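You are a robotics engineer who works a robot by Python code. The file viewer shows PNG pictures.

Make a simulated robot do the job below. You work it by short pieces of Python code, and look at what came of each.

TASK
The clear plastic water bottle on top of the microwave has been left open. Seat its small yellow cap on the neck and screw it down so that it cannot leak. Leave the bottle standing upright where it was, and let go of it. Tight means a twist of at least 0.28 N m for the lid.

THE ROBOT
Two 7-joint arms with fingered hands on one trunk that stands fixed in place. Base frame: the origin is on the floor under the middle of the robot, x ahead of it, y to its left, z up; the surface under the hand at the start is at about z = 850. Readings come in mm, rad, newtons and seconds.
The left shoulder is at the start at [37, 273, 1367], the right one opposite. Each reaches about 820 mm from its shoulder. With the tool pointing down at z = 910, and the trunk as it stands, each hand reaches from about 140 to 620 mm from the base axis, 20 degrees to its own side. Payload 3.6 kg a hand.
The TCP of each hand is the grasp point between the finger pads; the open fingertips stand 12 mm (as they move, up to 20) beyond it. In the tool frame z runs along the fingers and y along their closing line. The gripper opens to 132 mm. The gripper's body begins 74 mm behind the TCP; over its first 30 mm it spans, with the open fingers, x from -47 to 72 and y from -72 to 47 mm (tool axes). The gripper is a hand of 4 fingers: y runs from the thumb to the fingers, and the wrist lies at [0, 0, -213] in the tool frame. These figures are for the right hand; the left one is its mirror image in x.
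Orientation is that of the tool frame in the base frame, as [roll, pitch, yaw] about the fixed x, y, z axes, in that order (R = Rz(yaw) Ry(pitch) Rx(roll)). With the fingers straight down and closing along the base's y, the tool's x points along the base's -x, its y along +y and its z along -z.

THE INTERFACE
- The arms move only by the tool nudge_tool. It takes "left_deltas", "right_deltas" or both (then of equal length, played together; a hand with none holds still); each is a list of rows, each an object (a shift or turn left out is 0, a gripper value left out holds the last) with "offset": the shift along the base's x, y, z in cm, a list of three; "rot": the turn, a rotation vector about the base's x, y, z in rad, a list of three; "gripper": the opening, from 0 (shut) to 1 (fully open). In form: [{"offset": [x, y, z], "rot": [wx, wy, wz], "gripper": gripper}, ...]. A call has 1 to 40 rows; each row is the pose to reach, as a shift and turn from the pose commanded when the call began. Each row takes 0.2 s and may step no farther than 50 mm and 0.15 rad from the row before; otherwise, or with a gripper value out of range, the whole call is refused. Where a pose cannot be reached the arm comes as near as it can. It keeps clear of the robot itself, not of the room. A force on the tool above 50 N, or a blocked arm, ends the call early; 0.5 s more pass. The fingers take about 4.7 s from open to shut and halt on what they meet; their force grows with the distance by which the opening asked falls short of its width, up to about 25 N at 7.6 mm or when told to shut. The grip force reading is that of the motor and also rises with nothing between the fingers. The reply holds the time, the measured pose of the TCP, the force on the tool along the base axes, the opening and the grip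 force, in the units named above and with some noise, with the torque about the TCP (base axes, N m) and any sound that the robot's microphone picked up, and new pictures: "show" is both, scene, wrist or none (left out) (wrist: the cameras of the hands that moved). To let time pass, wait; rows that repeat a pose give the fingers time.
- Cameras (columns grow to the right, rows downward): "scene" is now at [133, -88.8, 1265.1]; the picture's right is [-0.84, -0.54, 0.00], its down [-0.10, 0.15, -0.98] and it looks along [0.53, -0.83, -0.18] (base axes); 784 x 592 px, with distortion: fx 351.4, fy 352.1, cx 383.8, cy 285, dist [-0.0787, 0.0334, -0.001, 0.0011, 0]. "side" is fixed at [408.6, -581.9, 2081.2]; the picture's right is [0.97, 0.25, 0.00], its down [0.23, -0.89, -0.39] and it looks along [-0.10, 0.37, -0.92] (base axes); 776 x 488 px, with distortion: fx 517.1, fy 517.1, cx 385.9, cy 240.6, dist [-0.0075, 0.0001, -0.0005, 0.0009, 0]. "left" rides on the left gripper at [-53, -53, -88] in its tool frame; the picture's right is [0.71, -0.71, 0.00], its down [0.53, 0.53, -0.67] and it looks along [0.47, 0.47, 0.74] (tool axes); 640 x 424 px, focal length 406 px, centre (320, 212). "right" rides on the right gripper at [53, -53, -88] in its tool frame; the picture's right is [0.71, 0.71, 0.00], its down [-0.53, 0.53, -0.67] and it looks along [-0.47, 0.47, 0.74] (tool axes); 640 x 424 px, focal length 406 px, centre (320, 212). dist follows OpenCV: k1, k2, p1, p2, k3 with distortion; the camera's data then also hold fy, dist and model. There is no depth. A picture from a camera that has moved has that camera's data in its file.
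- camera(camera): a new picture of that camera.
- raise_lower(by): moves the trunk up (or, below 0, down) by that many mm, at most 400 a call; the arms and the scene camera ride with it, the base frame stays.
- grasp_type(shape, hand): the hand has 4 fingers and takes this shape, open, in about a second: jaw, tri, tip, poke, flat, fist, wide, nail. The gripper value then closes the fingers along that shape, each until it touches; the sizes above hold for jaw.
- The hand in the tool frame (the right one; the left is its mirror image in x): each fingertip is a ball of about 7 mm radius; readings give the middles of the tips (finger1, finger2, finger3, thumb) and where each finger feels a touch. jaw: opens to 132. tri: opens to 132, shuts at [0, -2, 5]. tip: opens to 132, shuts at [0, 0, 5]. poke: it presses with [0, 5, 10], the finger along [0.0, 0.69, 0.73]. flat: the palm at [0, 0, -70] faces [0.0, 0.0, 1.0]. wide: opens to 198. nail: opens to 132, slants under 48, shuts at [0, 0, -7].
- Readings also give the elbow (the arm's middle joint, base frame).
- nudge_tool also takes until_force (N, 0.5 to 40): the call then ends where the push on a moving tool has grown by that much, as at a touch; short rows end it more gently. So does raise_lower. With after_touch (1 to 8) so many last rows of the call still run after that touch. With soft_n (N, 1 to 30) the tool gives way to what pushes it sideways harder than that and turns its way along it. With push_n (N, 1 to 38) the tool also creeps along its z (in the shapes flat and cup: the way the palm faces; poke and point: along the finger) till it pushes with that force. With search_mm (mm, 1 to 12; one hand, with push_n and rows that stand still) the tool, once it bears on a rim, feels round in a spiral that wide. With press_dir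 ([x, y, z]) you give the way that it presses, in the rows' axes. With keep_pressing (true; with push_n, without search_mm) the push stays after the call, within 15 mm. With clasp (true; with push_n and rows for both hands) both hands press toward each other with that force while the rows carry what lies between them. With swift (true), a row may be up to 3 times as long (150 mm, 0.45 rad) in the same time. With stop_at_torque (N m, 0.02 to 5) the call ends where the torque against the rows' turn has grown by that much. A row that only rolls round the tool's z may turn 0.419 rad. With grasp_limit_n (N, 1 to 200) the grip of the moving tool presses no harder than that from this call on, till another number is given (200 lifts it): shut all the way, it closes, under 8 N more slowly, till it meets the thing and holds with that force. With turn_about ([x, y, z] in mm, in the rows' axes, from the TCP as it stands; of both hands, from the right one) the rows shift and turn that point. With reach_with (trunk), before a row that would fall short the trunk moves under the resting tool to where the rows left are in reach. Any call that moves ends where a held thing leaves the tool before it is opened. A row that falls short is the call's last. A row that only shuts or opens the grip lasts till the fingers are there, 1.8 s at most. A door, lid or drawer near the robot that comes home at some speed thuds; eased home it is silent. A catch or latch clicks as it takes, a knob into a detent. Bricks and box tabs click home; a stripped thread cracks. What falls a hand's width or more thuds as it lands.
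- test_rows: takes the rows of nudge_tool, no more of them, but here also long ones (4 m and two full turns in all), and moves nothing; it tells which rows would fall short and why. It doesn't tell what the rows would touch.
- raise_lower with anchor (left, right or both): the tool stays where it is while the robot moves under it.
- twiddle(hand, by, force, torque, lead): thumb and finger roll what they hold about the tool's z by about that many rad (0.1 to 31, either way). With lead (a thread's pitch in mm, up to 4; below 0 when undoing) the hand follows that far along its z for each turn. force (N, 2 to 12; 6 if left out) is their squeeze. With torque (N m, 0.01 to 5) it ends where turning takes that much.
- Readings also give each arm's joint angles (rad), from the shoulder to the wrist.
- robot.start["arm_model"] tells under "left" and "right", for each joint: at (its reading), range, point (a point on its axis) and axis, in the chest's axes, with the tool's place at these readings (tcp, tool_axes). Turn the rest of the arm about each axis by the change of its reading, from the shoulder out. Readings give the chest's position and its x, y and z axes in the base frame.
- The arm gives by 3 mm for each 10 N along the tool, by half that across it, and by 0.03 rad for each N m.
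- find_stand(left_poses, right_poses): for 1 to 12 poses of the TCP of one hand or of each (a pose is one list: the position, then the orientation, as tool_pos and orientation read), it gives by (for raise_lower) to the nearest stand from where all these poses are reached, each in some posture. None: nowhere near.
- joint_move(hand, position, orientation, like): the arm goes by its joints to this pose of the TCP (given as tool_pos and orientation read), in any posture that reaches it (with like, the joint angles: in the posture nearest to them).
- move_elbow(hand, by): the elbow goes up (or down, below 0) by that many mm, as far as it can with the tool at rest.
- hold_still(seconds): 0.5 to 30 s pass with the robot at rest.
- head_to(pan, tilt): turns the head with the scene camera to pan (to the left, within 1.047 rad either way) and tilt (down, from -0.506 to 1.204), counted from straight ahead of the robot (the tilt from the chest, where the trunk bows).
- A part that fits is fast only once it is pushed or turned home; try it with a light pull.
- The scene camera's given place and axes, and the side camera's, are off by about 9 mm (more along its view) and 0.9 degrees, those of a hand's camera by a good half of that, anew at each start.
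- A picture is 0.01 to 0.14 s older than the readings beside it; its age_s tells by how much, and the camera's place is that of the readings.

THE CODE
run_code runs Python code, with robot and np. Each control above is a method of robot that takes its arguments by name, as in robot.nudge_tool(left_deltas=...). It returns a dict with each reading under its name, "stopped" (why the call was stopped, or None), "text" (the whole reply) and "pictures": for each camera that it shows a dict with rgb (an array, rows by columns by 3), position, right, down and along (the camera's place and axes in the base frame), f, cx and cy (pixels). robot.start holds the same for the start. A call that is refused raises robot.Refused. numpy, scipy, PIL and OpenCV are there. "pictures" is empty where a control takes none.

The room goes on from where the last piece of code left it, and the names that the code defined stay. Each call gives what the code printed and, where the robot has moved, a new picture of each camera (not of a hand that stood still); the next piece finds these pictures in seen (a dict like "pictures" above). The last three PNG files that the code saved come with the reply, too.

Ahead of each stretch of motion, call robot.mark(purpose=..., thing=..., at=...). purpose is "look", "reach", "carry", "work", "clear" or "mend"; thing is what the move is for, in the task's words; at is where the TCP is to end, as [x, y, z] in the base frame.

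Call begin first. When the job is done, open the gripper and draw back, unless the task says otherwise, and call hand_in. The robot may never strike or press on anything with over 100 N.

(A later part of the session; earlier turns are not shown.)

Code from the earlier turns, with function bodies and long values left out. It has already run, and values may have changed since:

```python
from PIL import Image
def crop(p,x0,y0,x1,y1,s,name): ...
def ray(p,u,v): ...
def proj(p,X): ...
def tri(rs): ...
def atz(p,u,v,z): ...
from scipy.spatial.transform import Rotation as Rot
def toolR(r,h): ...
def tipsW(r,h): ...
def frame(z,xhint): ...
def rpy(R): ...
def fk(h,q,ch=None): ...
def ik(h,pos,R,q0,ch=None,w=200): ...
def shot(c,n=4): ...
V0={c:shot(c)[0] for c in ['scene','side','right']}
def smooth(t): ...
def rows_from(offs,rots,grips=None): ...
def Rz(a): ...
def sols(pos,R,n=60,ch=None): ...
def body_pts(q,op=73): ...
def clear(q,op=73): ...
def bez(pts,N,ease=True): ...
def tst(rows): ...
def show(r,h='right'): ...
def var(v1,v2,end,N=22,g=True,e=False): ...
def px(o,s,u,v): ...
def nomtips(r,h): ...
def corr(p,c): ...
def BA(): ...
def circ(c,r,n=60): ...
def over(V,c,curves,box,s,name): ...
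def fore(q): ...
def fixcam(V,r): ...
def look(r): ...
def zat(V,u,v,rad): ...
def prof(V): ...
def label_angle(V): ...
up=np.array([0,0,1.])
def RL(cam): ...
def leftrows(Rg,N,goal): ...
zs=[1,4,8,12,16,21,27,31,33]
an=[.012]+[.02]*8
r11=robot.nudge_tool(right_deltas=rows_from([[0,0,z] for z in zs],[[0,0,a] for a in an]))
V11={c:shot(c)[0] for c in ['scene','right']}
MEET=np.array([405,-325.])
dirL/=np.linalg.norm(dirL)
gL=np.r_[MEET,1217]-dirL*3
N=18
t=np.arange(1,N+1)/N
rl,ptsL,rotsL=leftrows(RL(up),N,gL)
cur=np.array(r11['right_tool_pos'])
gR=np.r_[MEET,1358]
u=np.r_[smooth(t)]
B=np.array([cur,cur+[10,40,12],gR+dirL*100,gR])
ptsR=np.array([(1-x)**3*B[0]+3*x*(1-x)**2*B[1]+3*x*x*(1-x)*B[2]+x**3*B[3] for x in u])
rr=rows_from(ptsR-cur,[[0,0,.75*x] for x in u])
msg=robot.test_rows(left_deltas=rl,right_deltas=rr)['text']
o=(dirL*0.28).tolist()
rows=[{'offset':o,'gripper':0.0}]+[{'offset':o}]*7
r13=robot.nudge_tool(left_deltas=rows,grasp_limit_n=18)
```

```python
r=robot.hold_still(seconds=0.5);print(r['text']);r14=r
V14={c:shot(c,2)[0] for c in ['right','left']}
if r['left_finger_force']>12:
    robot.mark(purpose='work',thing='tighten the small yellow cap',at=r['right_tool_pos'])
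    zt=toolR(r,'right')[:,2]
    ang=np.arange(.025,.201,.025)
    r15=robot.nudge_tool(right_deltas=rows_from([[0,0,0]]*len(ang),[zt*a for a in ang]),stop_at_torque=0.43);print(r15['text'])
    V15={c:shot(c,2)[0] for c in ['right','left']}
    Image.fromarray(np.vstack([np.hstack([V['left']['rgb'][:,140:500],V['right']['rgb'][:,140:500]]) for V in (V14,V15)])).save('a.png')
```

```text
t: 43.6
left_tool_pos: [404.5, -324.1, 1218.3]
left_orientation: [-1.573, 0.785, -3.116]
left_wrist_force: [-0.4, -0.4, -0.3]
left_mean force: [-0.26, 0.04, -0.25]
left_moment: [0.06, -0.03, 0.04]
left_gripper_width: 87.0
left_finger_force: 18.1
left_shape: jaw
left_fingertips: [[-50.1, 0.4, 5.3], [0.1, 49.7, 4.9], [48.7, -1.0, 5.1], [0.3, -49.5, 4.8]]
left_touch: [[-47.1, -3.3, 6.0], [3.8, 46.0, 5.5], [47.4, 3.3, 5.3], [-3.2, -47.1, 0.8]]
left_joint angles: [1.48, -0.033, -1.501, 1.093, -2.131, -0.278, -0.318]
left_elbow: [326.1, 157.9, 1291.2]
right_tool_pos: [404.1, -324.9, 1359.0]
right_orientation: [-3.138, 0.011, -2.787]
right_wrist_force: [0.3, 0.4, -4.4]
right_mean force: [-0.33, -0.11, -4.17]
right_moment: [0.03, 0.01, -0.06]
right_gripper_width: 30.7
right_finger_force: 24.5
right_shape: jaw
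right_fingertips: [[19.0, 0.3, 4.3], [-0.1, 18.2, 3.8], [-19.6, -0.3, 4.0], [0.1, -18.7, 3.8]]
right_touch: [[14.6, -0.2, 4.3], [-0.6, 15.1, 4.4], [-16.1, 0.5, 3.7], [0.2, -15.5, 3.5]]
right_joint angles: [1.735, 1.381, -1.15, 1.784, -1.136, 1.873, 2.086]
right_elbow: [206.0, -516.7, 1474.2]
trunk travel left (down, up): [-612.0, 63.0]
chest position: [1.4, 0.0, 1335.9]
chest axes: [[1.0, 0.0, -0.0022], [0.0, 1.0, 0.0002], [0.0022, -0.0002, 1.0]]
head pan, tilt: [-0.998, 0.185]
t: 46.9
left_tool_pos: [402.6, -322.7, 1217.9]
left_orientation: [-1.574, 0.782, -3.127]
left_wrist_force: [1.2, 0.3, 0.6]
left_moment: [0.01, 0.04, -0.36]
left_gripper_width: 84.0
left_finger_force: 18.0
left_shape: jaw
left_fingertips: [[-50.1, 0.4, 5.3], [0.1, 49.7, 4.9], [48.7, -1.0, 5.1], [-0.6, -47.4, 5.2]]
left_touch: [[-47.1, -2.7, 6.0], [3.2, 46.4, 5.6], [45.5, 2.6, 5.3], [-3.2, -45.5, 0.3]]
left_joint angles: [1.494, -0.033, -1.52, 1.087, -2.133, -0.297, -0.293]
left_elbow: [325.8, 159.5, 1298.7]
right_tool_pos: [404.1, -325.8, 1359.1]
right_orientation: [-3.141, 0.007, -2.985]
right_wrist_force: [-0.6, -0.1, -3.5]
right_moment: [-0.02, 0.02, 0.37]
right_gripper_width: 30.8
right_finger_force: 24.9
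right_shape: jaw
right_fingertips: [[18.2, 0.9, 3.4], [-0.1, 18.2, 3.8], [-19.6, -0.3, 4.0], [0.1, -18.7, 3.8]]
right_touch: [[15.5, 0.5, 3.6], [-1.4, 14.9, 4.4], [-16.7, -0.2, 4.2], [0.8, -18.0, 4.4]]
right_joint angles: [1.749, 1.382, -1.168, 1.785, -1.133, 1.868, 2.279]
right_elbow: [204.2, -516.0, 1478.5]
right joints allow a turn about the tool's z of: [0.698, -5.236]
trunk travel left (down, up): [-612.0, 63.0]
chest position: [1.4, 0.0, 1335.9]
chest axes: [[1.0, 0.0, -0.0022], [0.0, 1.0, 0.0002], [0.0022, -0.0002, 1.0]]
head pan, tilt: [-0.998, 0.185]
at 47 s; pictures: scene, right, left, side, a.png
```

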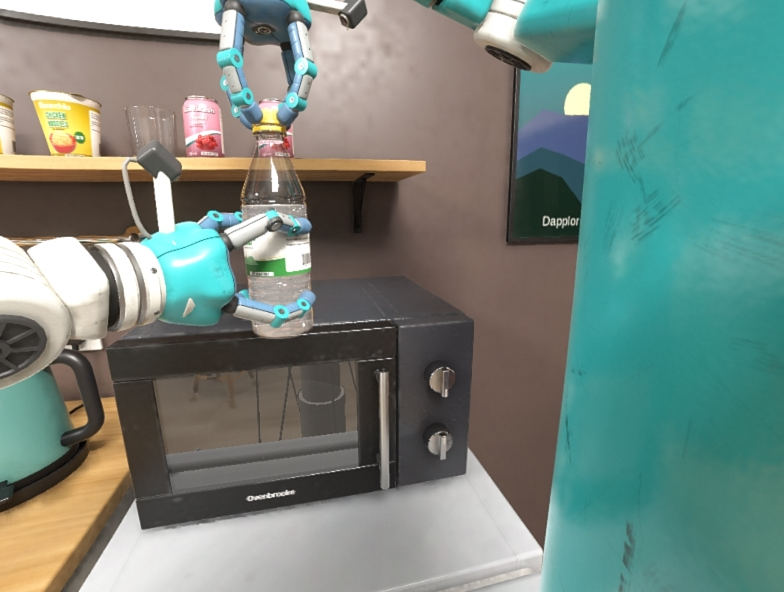

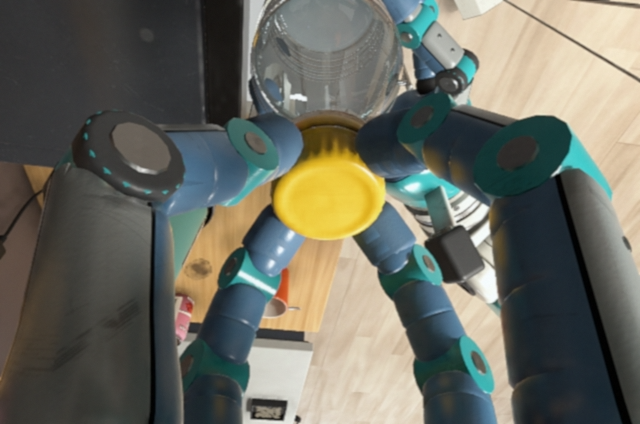

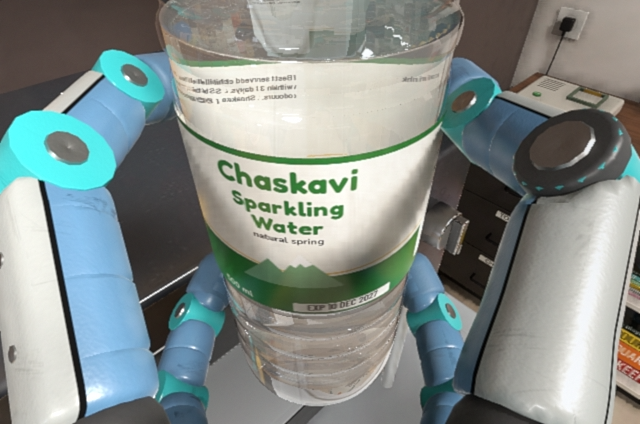

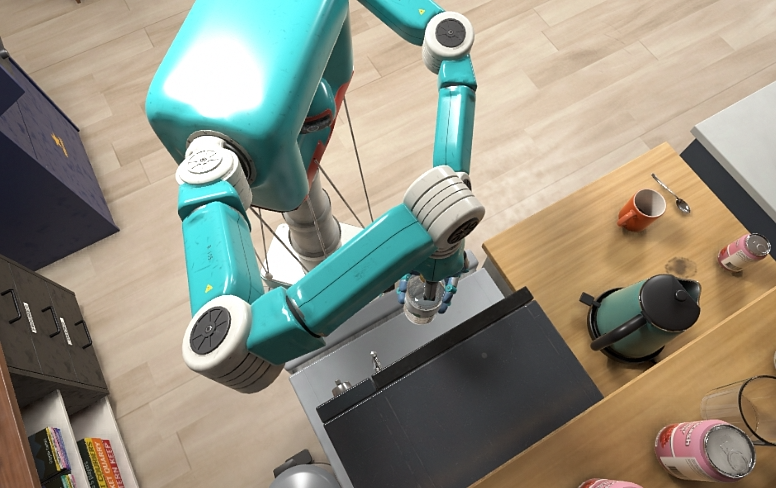

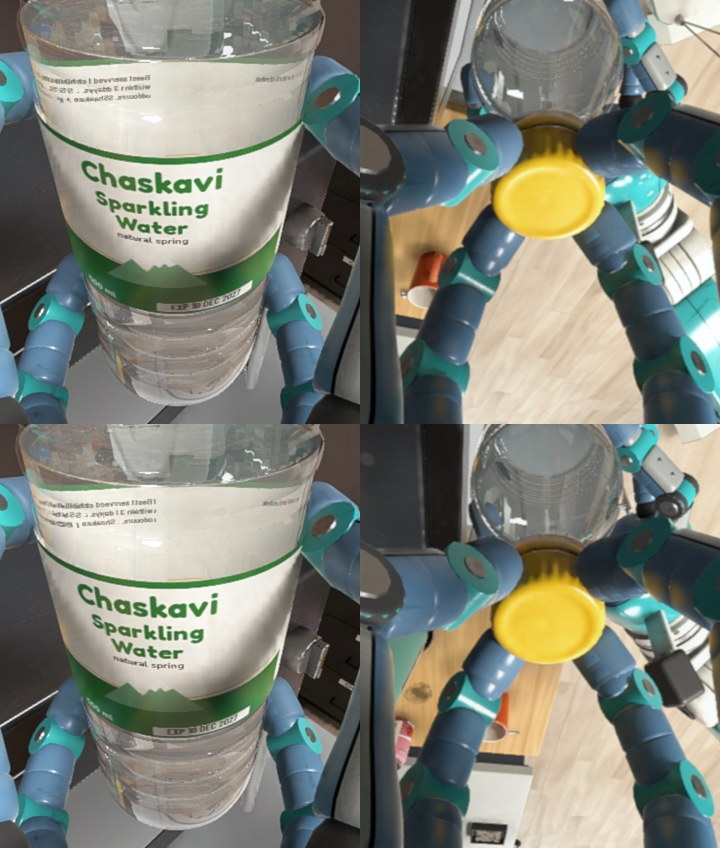

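```python
robot.mark(purpose='clear',thing='water bottle, left hand lets go',at=[400,-230,1230])
r16=robot.nudge_tool(left_deltas=[{'gripper':1.0}]);print(r16['text'])
if r16['left_gripper_width']>115 and r16['right_wrist_force'][2]<-2.5:
    cur=np.array(r16['right_tool_pos']);g=np.array([358,-551,1349.])
    N=16;t=np.arange(1,N+1)/N;u=smooth(t);B=np.array([cur,cur+dirL*100,g+[10,40,10],g])
    ptsR=np.array([(1-x)**3*B[0]+3*x*(1-x)**2*B[1]+3*x*x*(1-x)*B[2]+x**3*B[3] for x in u])
    w=Rot.from_matrix(Rot.from_euler('xyz',[np.pi+.002,.004,3.085]).as_matrix()@toolR(r16,'right').T).as_rotvec();print(w)
    rr=rows_from(ptsR-cur,[w*x for x in u]);rl=rows_from([(-dirL*92+[0,0,12])*x for x in u],[[0,0,0]]*N)
    msg=robot.test_rows(left_deltas=rl,right_deltas=rr)['text'];print(msg)
    if msg.startswith('every'):
        robot.mark(purpose='carry',thing='water bottle back to where it stood',at=[358,-551,1336.5])
        r17=robot.nudge_tool(left_deltas=rl,right_deltas=rr);show(r17)
        V17={c:shot(c)[0] for c in ['scene','right']};fixcam(V17,r17);print(label_angle(V17))
        Image.fromarray(np.hstack([V['scene']['rgb'][135:325,380:460] for V in (V0,V17)])).resize((800,950),Image.BICUBIC).save('a.png')
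        tp=r17['right_tool_pos']
        over(V17,'right',[circ([tp[0],tp[1],1262],32),circ([tp[0],tp[1],1240],32)],(220,0,440,250),4,'b.png')
```

```text
t: 48.4
left_tool_pos: [403.8, -322.8, 1218.0]
left_orientation: [-1.572, 0.783, -3.117]
left_wrist_force: [0.1, 0.3, 0.6]
left_mean force: [0.27, -0.12, -0.3]
left_moment: [0.02, 0.0, -0.01]
left_gripper_width: 130.7
left_finger_force: 0.1
left_shape: jaw
left_fingertips: [[-72.5, -0.2, 5.5], [-0.6, 73.6, 4.6], [72.6, -0.4, 5.3], [-0.4, -72.6, 5.2]]
left_joint angles: [1.482, -0.033, -1.503, 1.093, -2.131, -0.279, -0.316]
left_elbow: [326.2, 161.8, 1296.3]
right_tool_pos: [404.3, -326.0, 1359.2]
right_orientation: [-3.141, 0.007, -2.987]
right_wrist_force: [-1.2, -0.1, -4.6]
right_mean force: [-0.11, -0.17, -4.23]
right_moment: [0.0, 0.04, -0.03]
right_gripper_width: 30.7
right_finger_force: 25.2
right_shape: jaw
right_fingertips: [[19.6, 0.0, 4.0], [-0.1, 18.2, 3.8], [-19.6, -0.3, 4.0], [0.1, -18.7, 3.8]]
right_touch: [[15.0, 0.2, 3.9], [0.4, 14.7, 4.3], [-16.4, -0.6, 3.3], [0.1, -16.2, 3.7]]
right_joint angles: [1.749, 1.382, -1.168, 1.784, -1.133, 1.868, 2.281]
right_elbow: [204.2, -516.0, 1478.5]
left joints allow a turn about the tool's z of: [3.142, -2.269]
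trunk travel left (down, up): [-612.0, 63.0]
chest position: [1.4, 0.0, 1335.9]
chest axes: [[1.0, 0.0, -0.0022], [0.0, 1.0, 0.0002], [0.0022, -0.0002, 1.0]]
head pan, tilt: [-0.998, 0.185]
[-0.00155547  0.00293291 -0.21119285]
every row is in reach
left fingertips at the last pose, as now bent (base frame): [[452.0, -235.0, 1282.0], [452.0, -235.0, 1178.0], [349.0, -238.0, 1179.0], [350.0, -238.0, 1281.0]]
right fingertips at the last pose, as now bent (base frame): [[338.0, -549.0, 1344.0], [358.0, -532.0, 1344.0], [376.0, -551.0, 1344.0], [356.0, -570.0, 1344.0]]
t: 51.9
right_tool_pos: [357.4, -550.6, 1348.9]
right_orientation: [3.141, 0.009, 3.088]
right_wrist_force: [0.9, 1.0, -4.7]
right_moment: [0.03, 0.02, -0.02]
right_gripper_width: 30.7
right_finger_force: 24.7
right_shape: jaw
right_fingertips: [[19.6, 0.0, 4.0], [-0.1, 18.2, 3.8], [-19.6, -0.3, 4.0], [0.1, -18.7, 3.8]]
right_touch: [[15.7, 0.4, 3.4], [0.1, 14.7, 4.6], [-15.9, -0.3, 3.7], [-0.1, -16.2, 4.0]]
right_joint angles: [1.552, 1.813, -1.169, 1.574, -1.253, 1.908, 1.799]
right_elbow: [83.6, -571.7, 1452.5]
right joints allow a turn about the tool's z of: [1.222, -4.712]
trunk travel left (down, up): [-612.0, 63.0]
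chest position: [0.9, -0.2, 1335.9]
chest axes: [[1.0, 0.0, -0.0018], [0.0, 1.0, 0.0004], [0.0018, -0.0004, 1.0]]
head pan, tilt: [-0.998, 0.185]
34.6
at 52 s; pictures: scene, right, left, side, a.png, b.png
```

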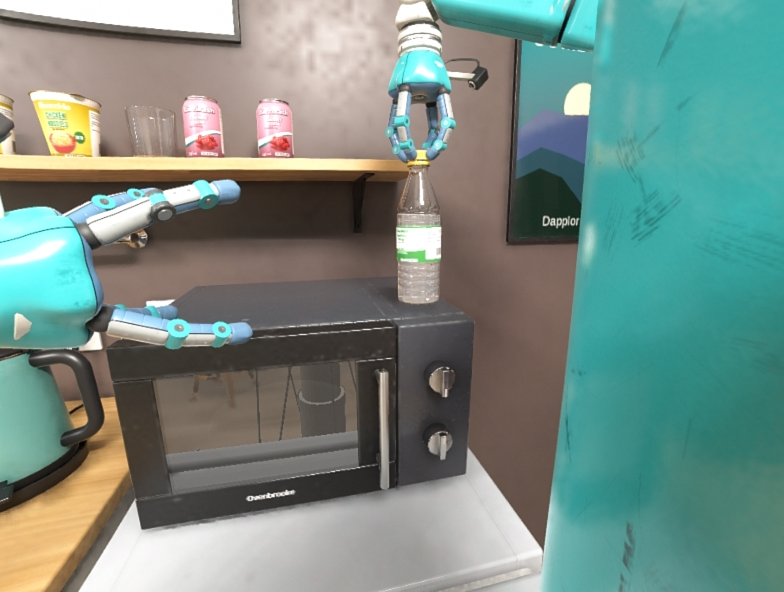

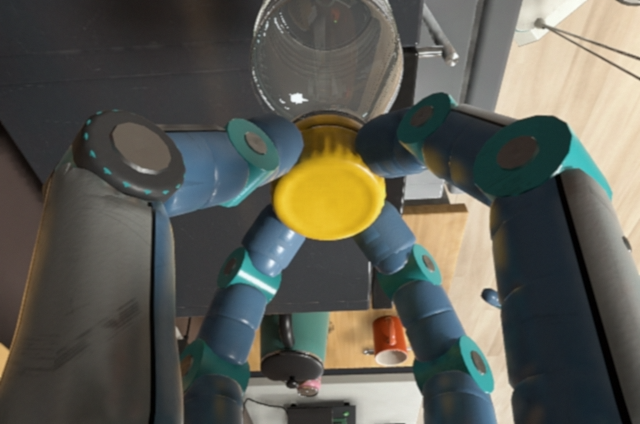

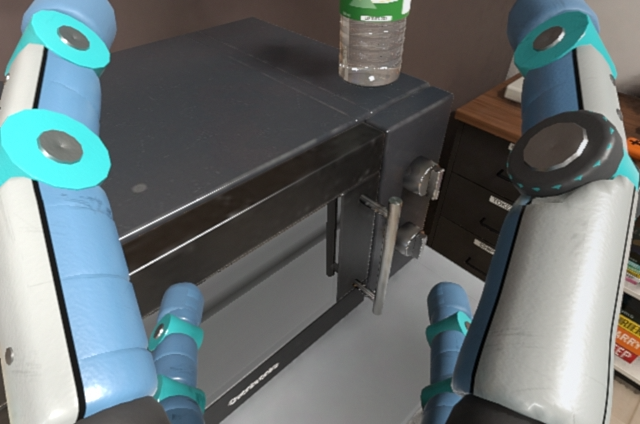

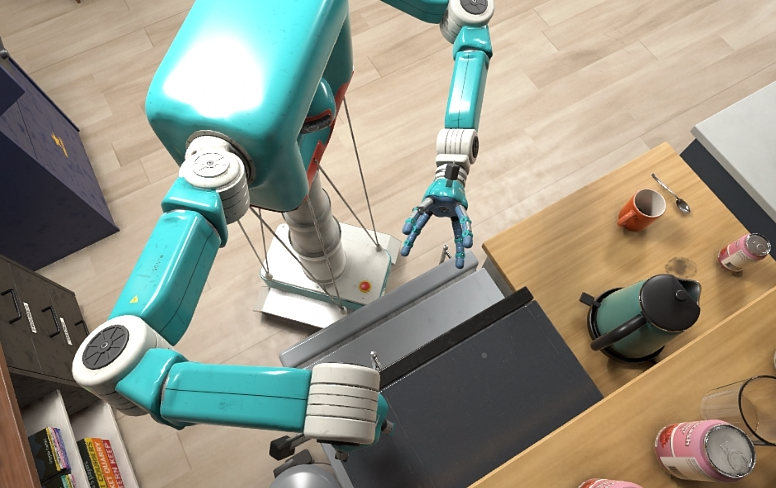

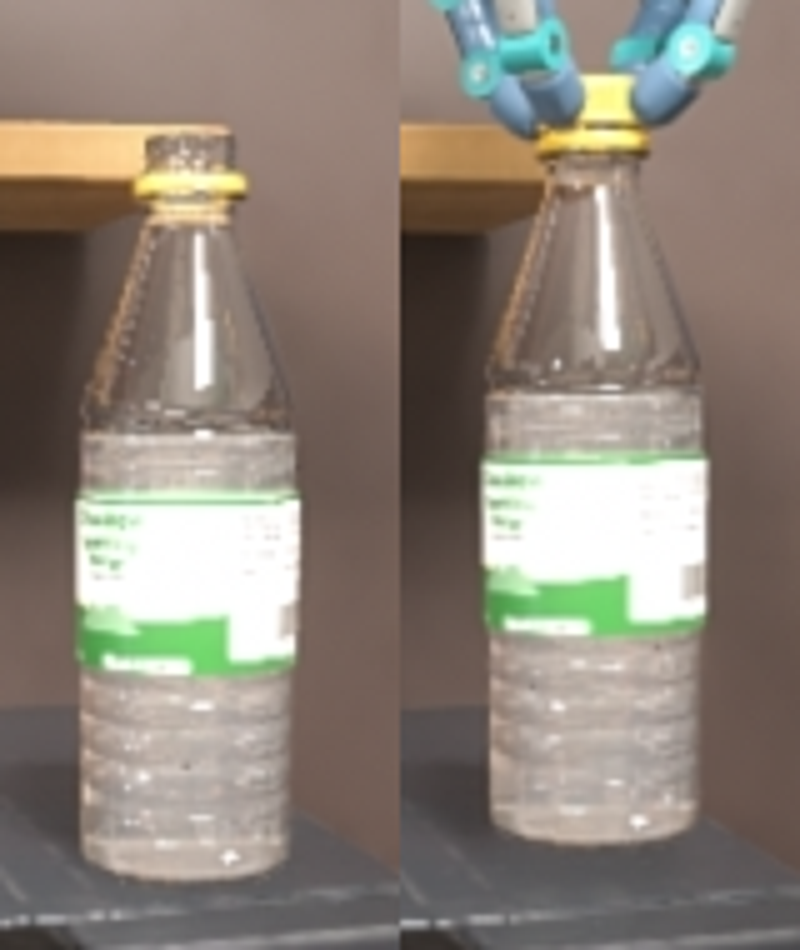

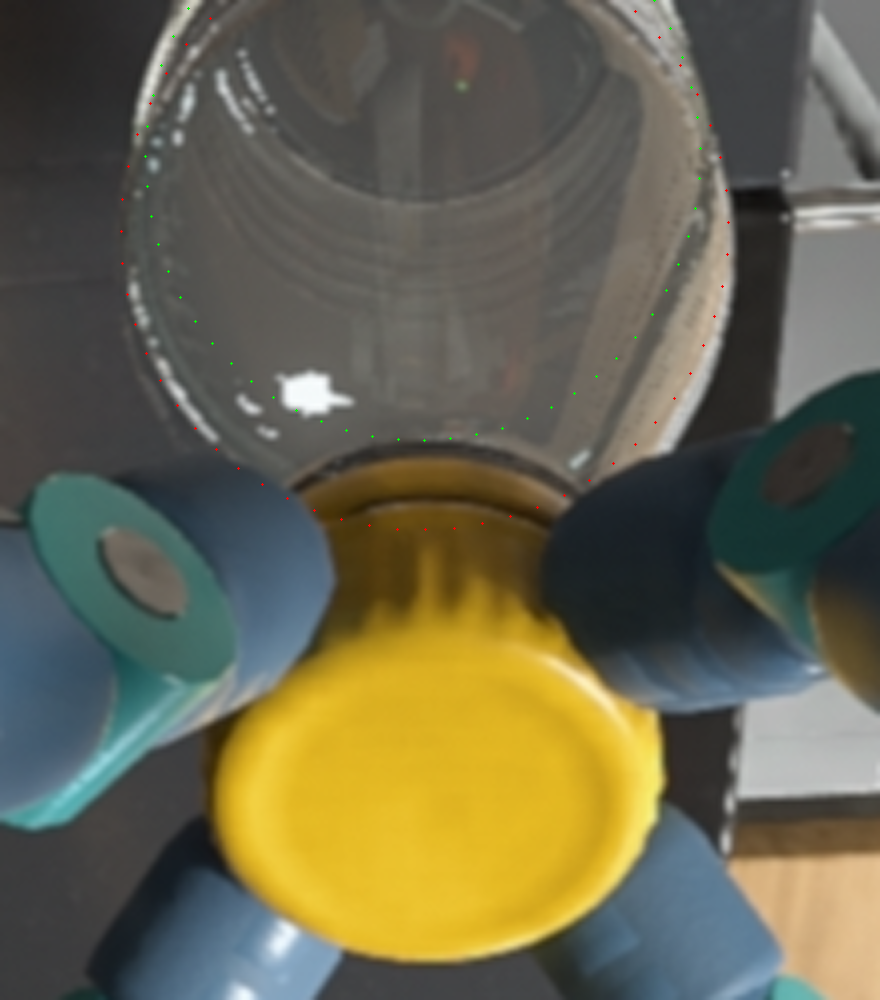

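```python
zs=[-2.5,-5,-7.5,-9]+list(np.arange(-10,-17.1,-1))
rows=rows_from([[1.3*min(1,-z/7),.8*min(1,-z/7),z] for z in zs],[[0,0,.06*min(1,-z/7)] for z in zs])
r18=robot.nudge_tool(right_deltas=rows,until_force=5);show(r18)
V18=look(r18);print(label_angle(V18))
```

```text
t: 55.2
right_tool_pos: [359.3, -548.9, 1336.7]
right_orientation: [-3.138, 0.006, -3.137]
right_wrist_force: [0.1, 0.3, -2.4]
right_moment: [0.02, -0.05, 0.0]
right_gripper_width: 30.2
right_finger_force: 24.6
right_shape: jaw
right_fingertips: [[17.9, -0.3, 3.4], [-0.1, 18.2, 3.8], [-19.6, -0.3, 4.0], [0.1, -18.7, 3.8]]
right_touch: [[15.6, -0.2, 4.1], [-0.2, 15.6, 4.4], [-15.8, 0.8, 4.0], [0.0, -17.7, 4.6]]
right_joint angles: [1.524, 1.822, -1.176, 1.602, -1.253, 1.873, 1.747]
right_elbow: [81.6, -570.0, 1452.5]
right joints allow a turn about the tool's z of: [1.222, -4.712]
trunk travel left (down, up): [-613.0, 63.0]
chest position: [1.1, 0.1, 1335.9]
chest axes: [[1.0, 0.0, -0.0019], [0.0, 1.0, 0.0002], [0.0019, -0.0002, 1.0]]
head pan, tilt: [-0.998, 0.185]
stopped in row 11 (right hand): the force on the tool changed by as much as was asked; the commanded pose now lies on the row's line, as far along as the tool got
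21.0
at 55 s; pictures: scene, right, side, a.png, b.png, c.png
```

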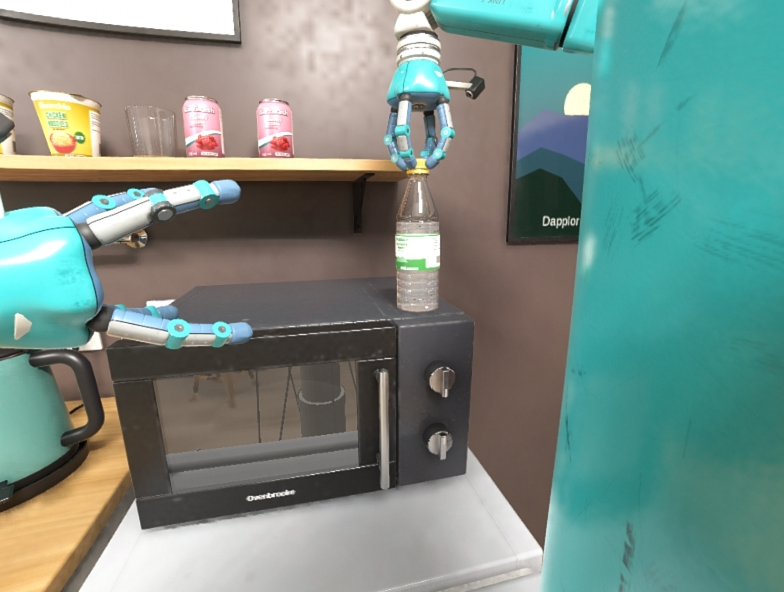

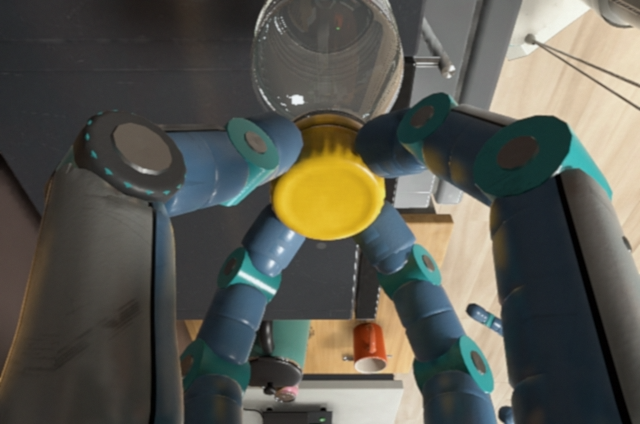

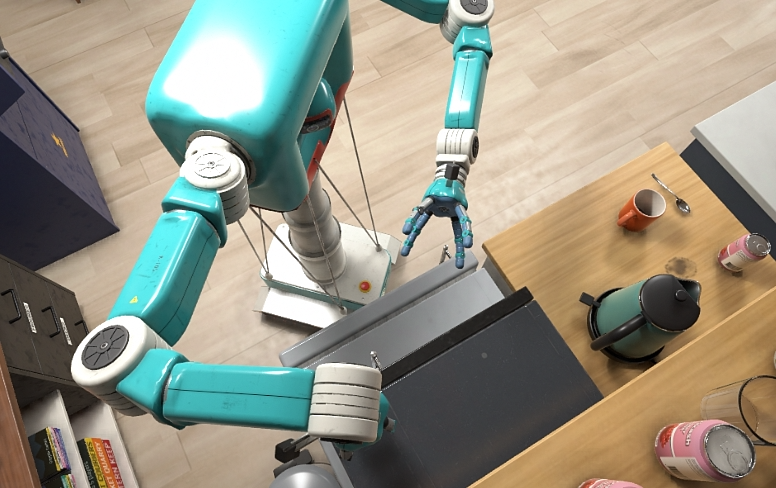

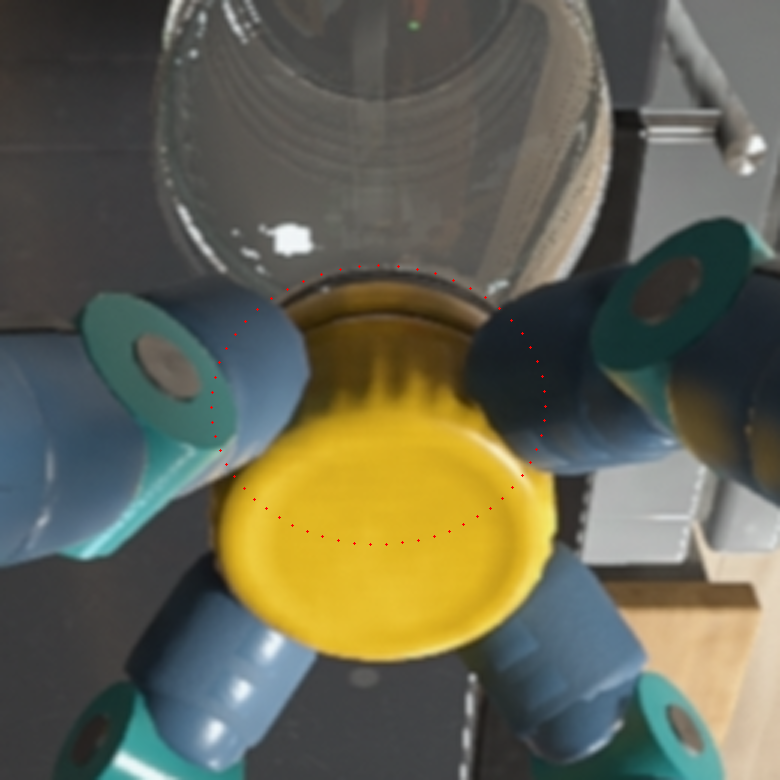

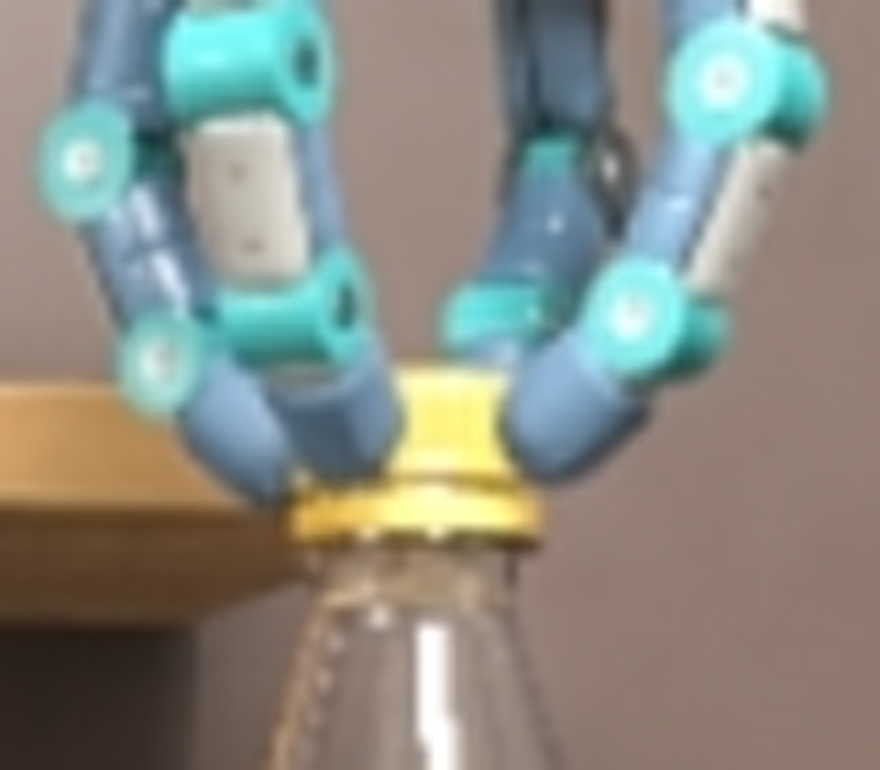

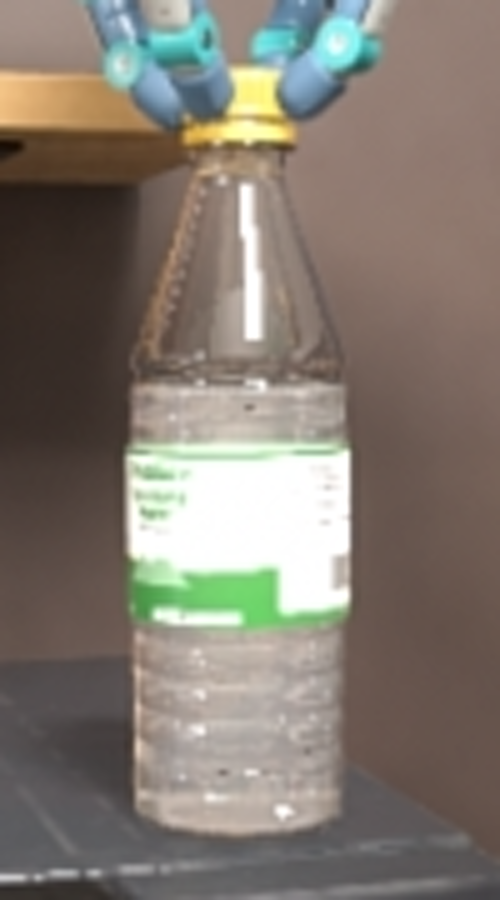

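```python
cur=np.array(r18['right_tool_pos']);g=np.array([315,-450,1395.])
pts=bez([cur,cur+[0,0,55],cur+[-5,10,58],g],9)
rows=rows_from(pts-cur,[[0,0,0]]*9);rows[0]['gripper']=1.0
msg=tst(rows);print(msg,(pts-cur).round())
if msg.startswith('every'):
    robot.mark(purpose='clear',thing='water bottle and its cap',at=g.tolist())
    r19=robot.nudge_tool(right_deltas=[{'gripper':0.5}]);print(r19['right_gripper_width'],r19['right_wrist_force'],r19['stopped'])
    if r19['right_gripper_width']>50:
        r20=robot.nudge_tool(right_deltas=rows);print(r20['text'])
        V20={c:shot(c)[0] for c in ['scene','side']};print(label_angle(V20))
        Image.fromarray(np.hstack([V['scene']['rgb'][145:325,380:460] for V in (V0,V20)])).resize((960,1080),Image.BICUBIC).save('a.png')
        Image.fromarray(np.hstack([V['side']['rgb'][380:460,320:400] for V in (V0,V20)])).resize((960,480),Image.BICUBIC).save('b.png')
```

```text
every row is in reach [[ -0.   0.  10.]
 [ -1.   1.  24.]
 [ -3.   7.  41.]
 [-10.  22.  52.]
 [-19.  41.  56.]
 [-27.  60.  58.]
 [-34.  77.  58.]
 [-40.  90.  58.]
 [-44.  99.  58.]]
67.2 [0.3, 0.5, 0.5] None
t: 59.4
left_tool_pos: [397.8, -233.1, 1230.5]
left_orientation: [-1.572, 0.784, -3.114]
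left_wrist_force: [-0.1, 0.5, 0.7]
left_moment: [-0.01, 0.02, -0.01]
left_gripper_width: 130.8
left_finger_force: 0.1
left_shape: jaw
left_fingertips: [[-72.5, -0.2, 5.5], [-0.6, 73.6, 4.6], [72.6, -0.4, 5.3], [-0.4, -72.6, 5.2]]
left_joint angles: [1.342, 0.276, -1.396, 1.513, -2.115, -0.143, -0.464]
left_elbow: [345.4, 262.6, 1278.4]
right_tool_pos: [314.1, -449.7, 1394.7]
right_orientation: [-3.138, 0.006, -3.137]
right_wrist_force: [0.7, -0.5, -0.3]
right_moment: [0.0, 0.0, -0.03]
right_gripper_width: 130.9
right_finger_force: 0.1
right_shape: jaw
right_fingertips: [[73.3, -0.5, 4.6], [-0.3, 72.7, 5.2], [-72.6, 0.3, 5.2], [0.3, -73.0, 4.4]]
right_joint angles: [1.869, 1.806, -1.255, 1.854, -1.059, 2.004, 2.126]
right_elbow: [83.1, -565.4, 1474.6]
right joints allow a turn about the tool's z of: [0.873, -5.061]
trunk travel left (down, up): [-613.0, 63.0]
chest position: [0.9, 0.2, 1335.0]
chest axes: [[1.0, 0.0, -0.0018], [0.0, 1.0, 0.0001], [0.0018, -0.0001, 1.0]]
head pan, tilt: [-0.998, 0.185]
21.4
at 59 s; pictures: scene, right, side, a.png, b.png
```

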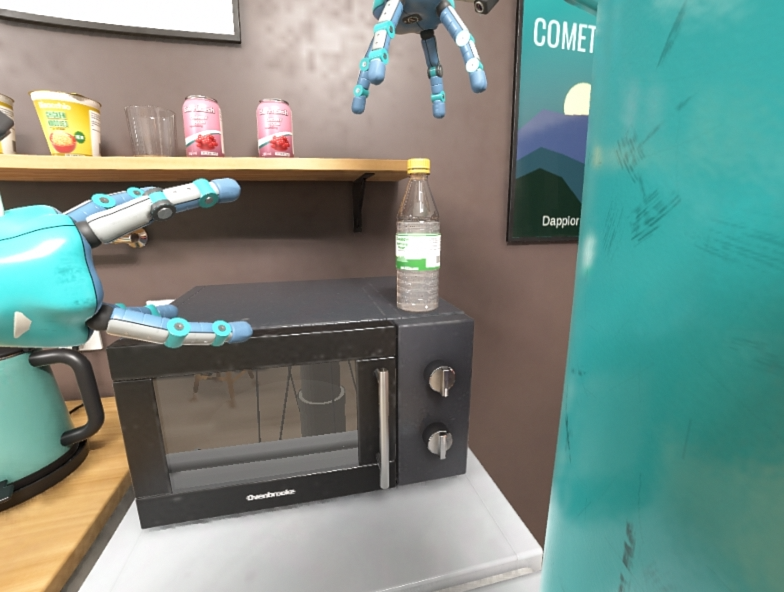

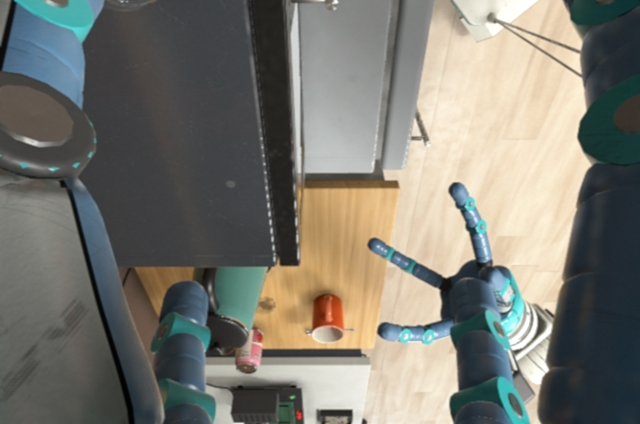

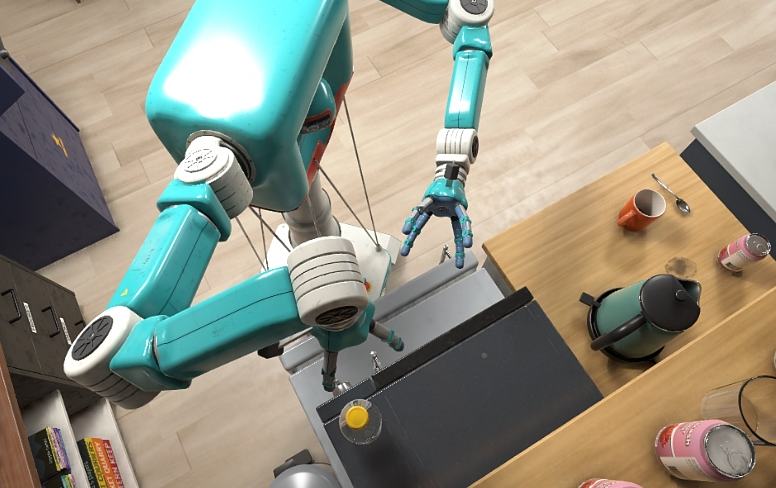

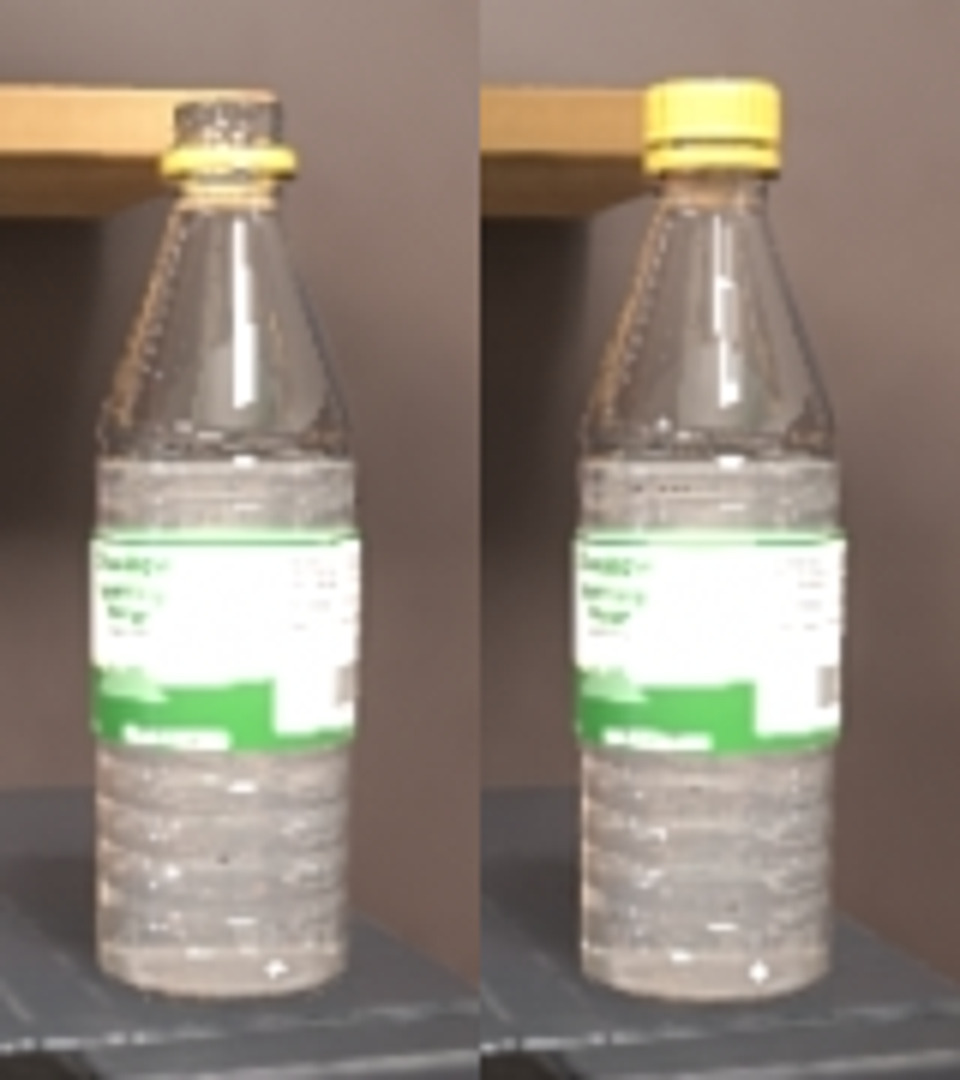

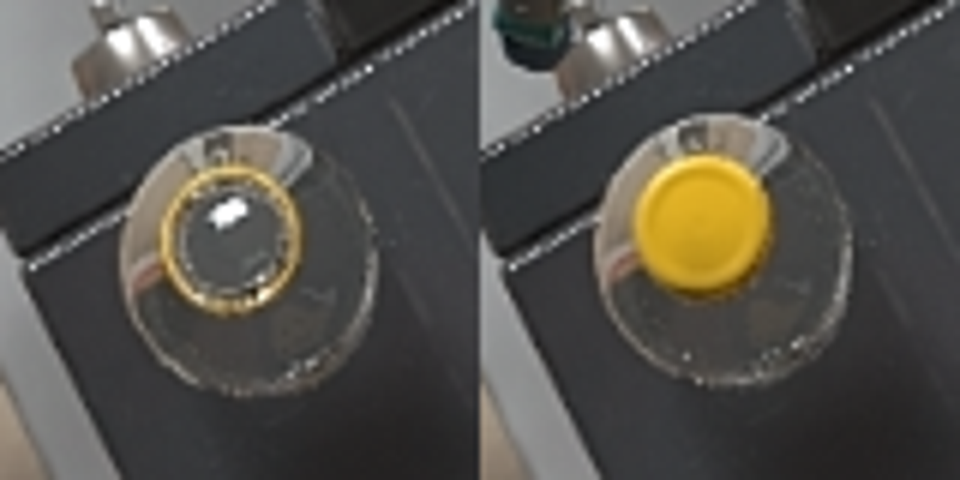

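Request:
hand_in()

```text
Handed in.
```

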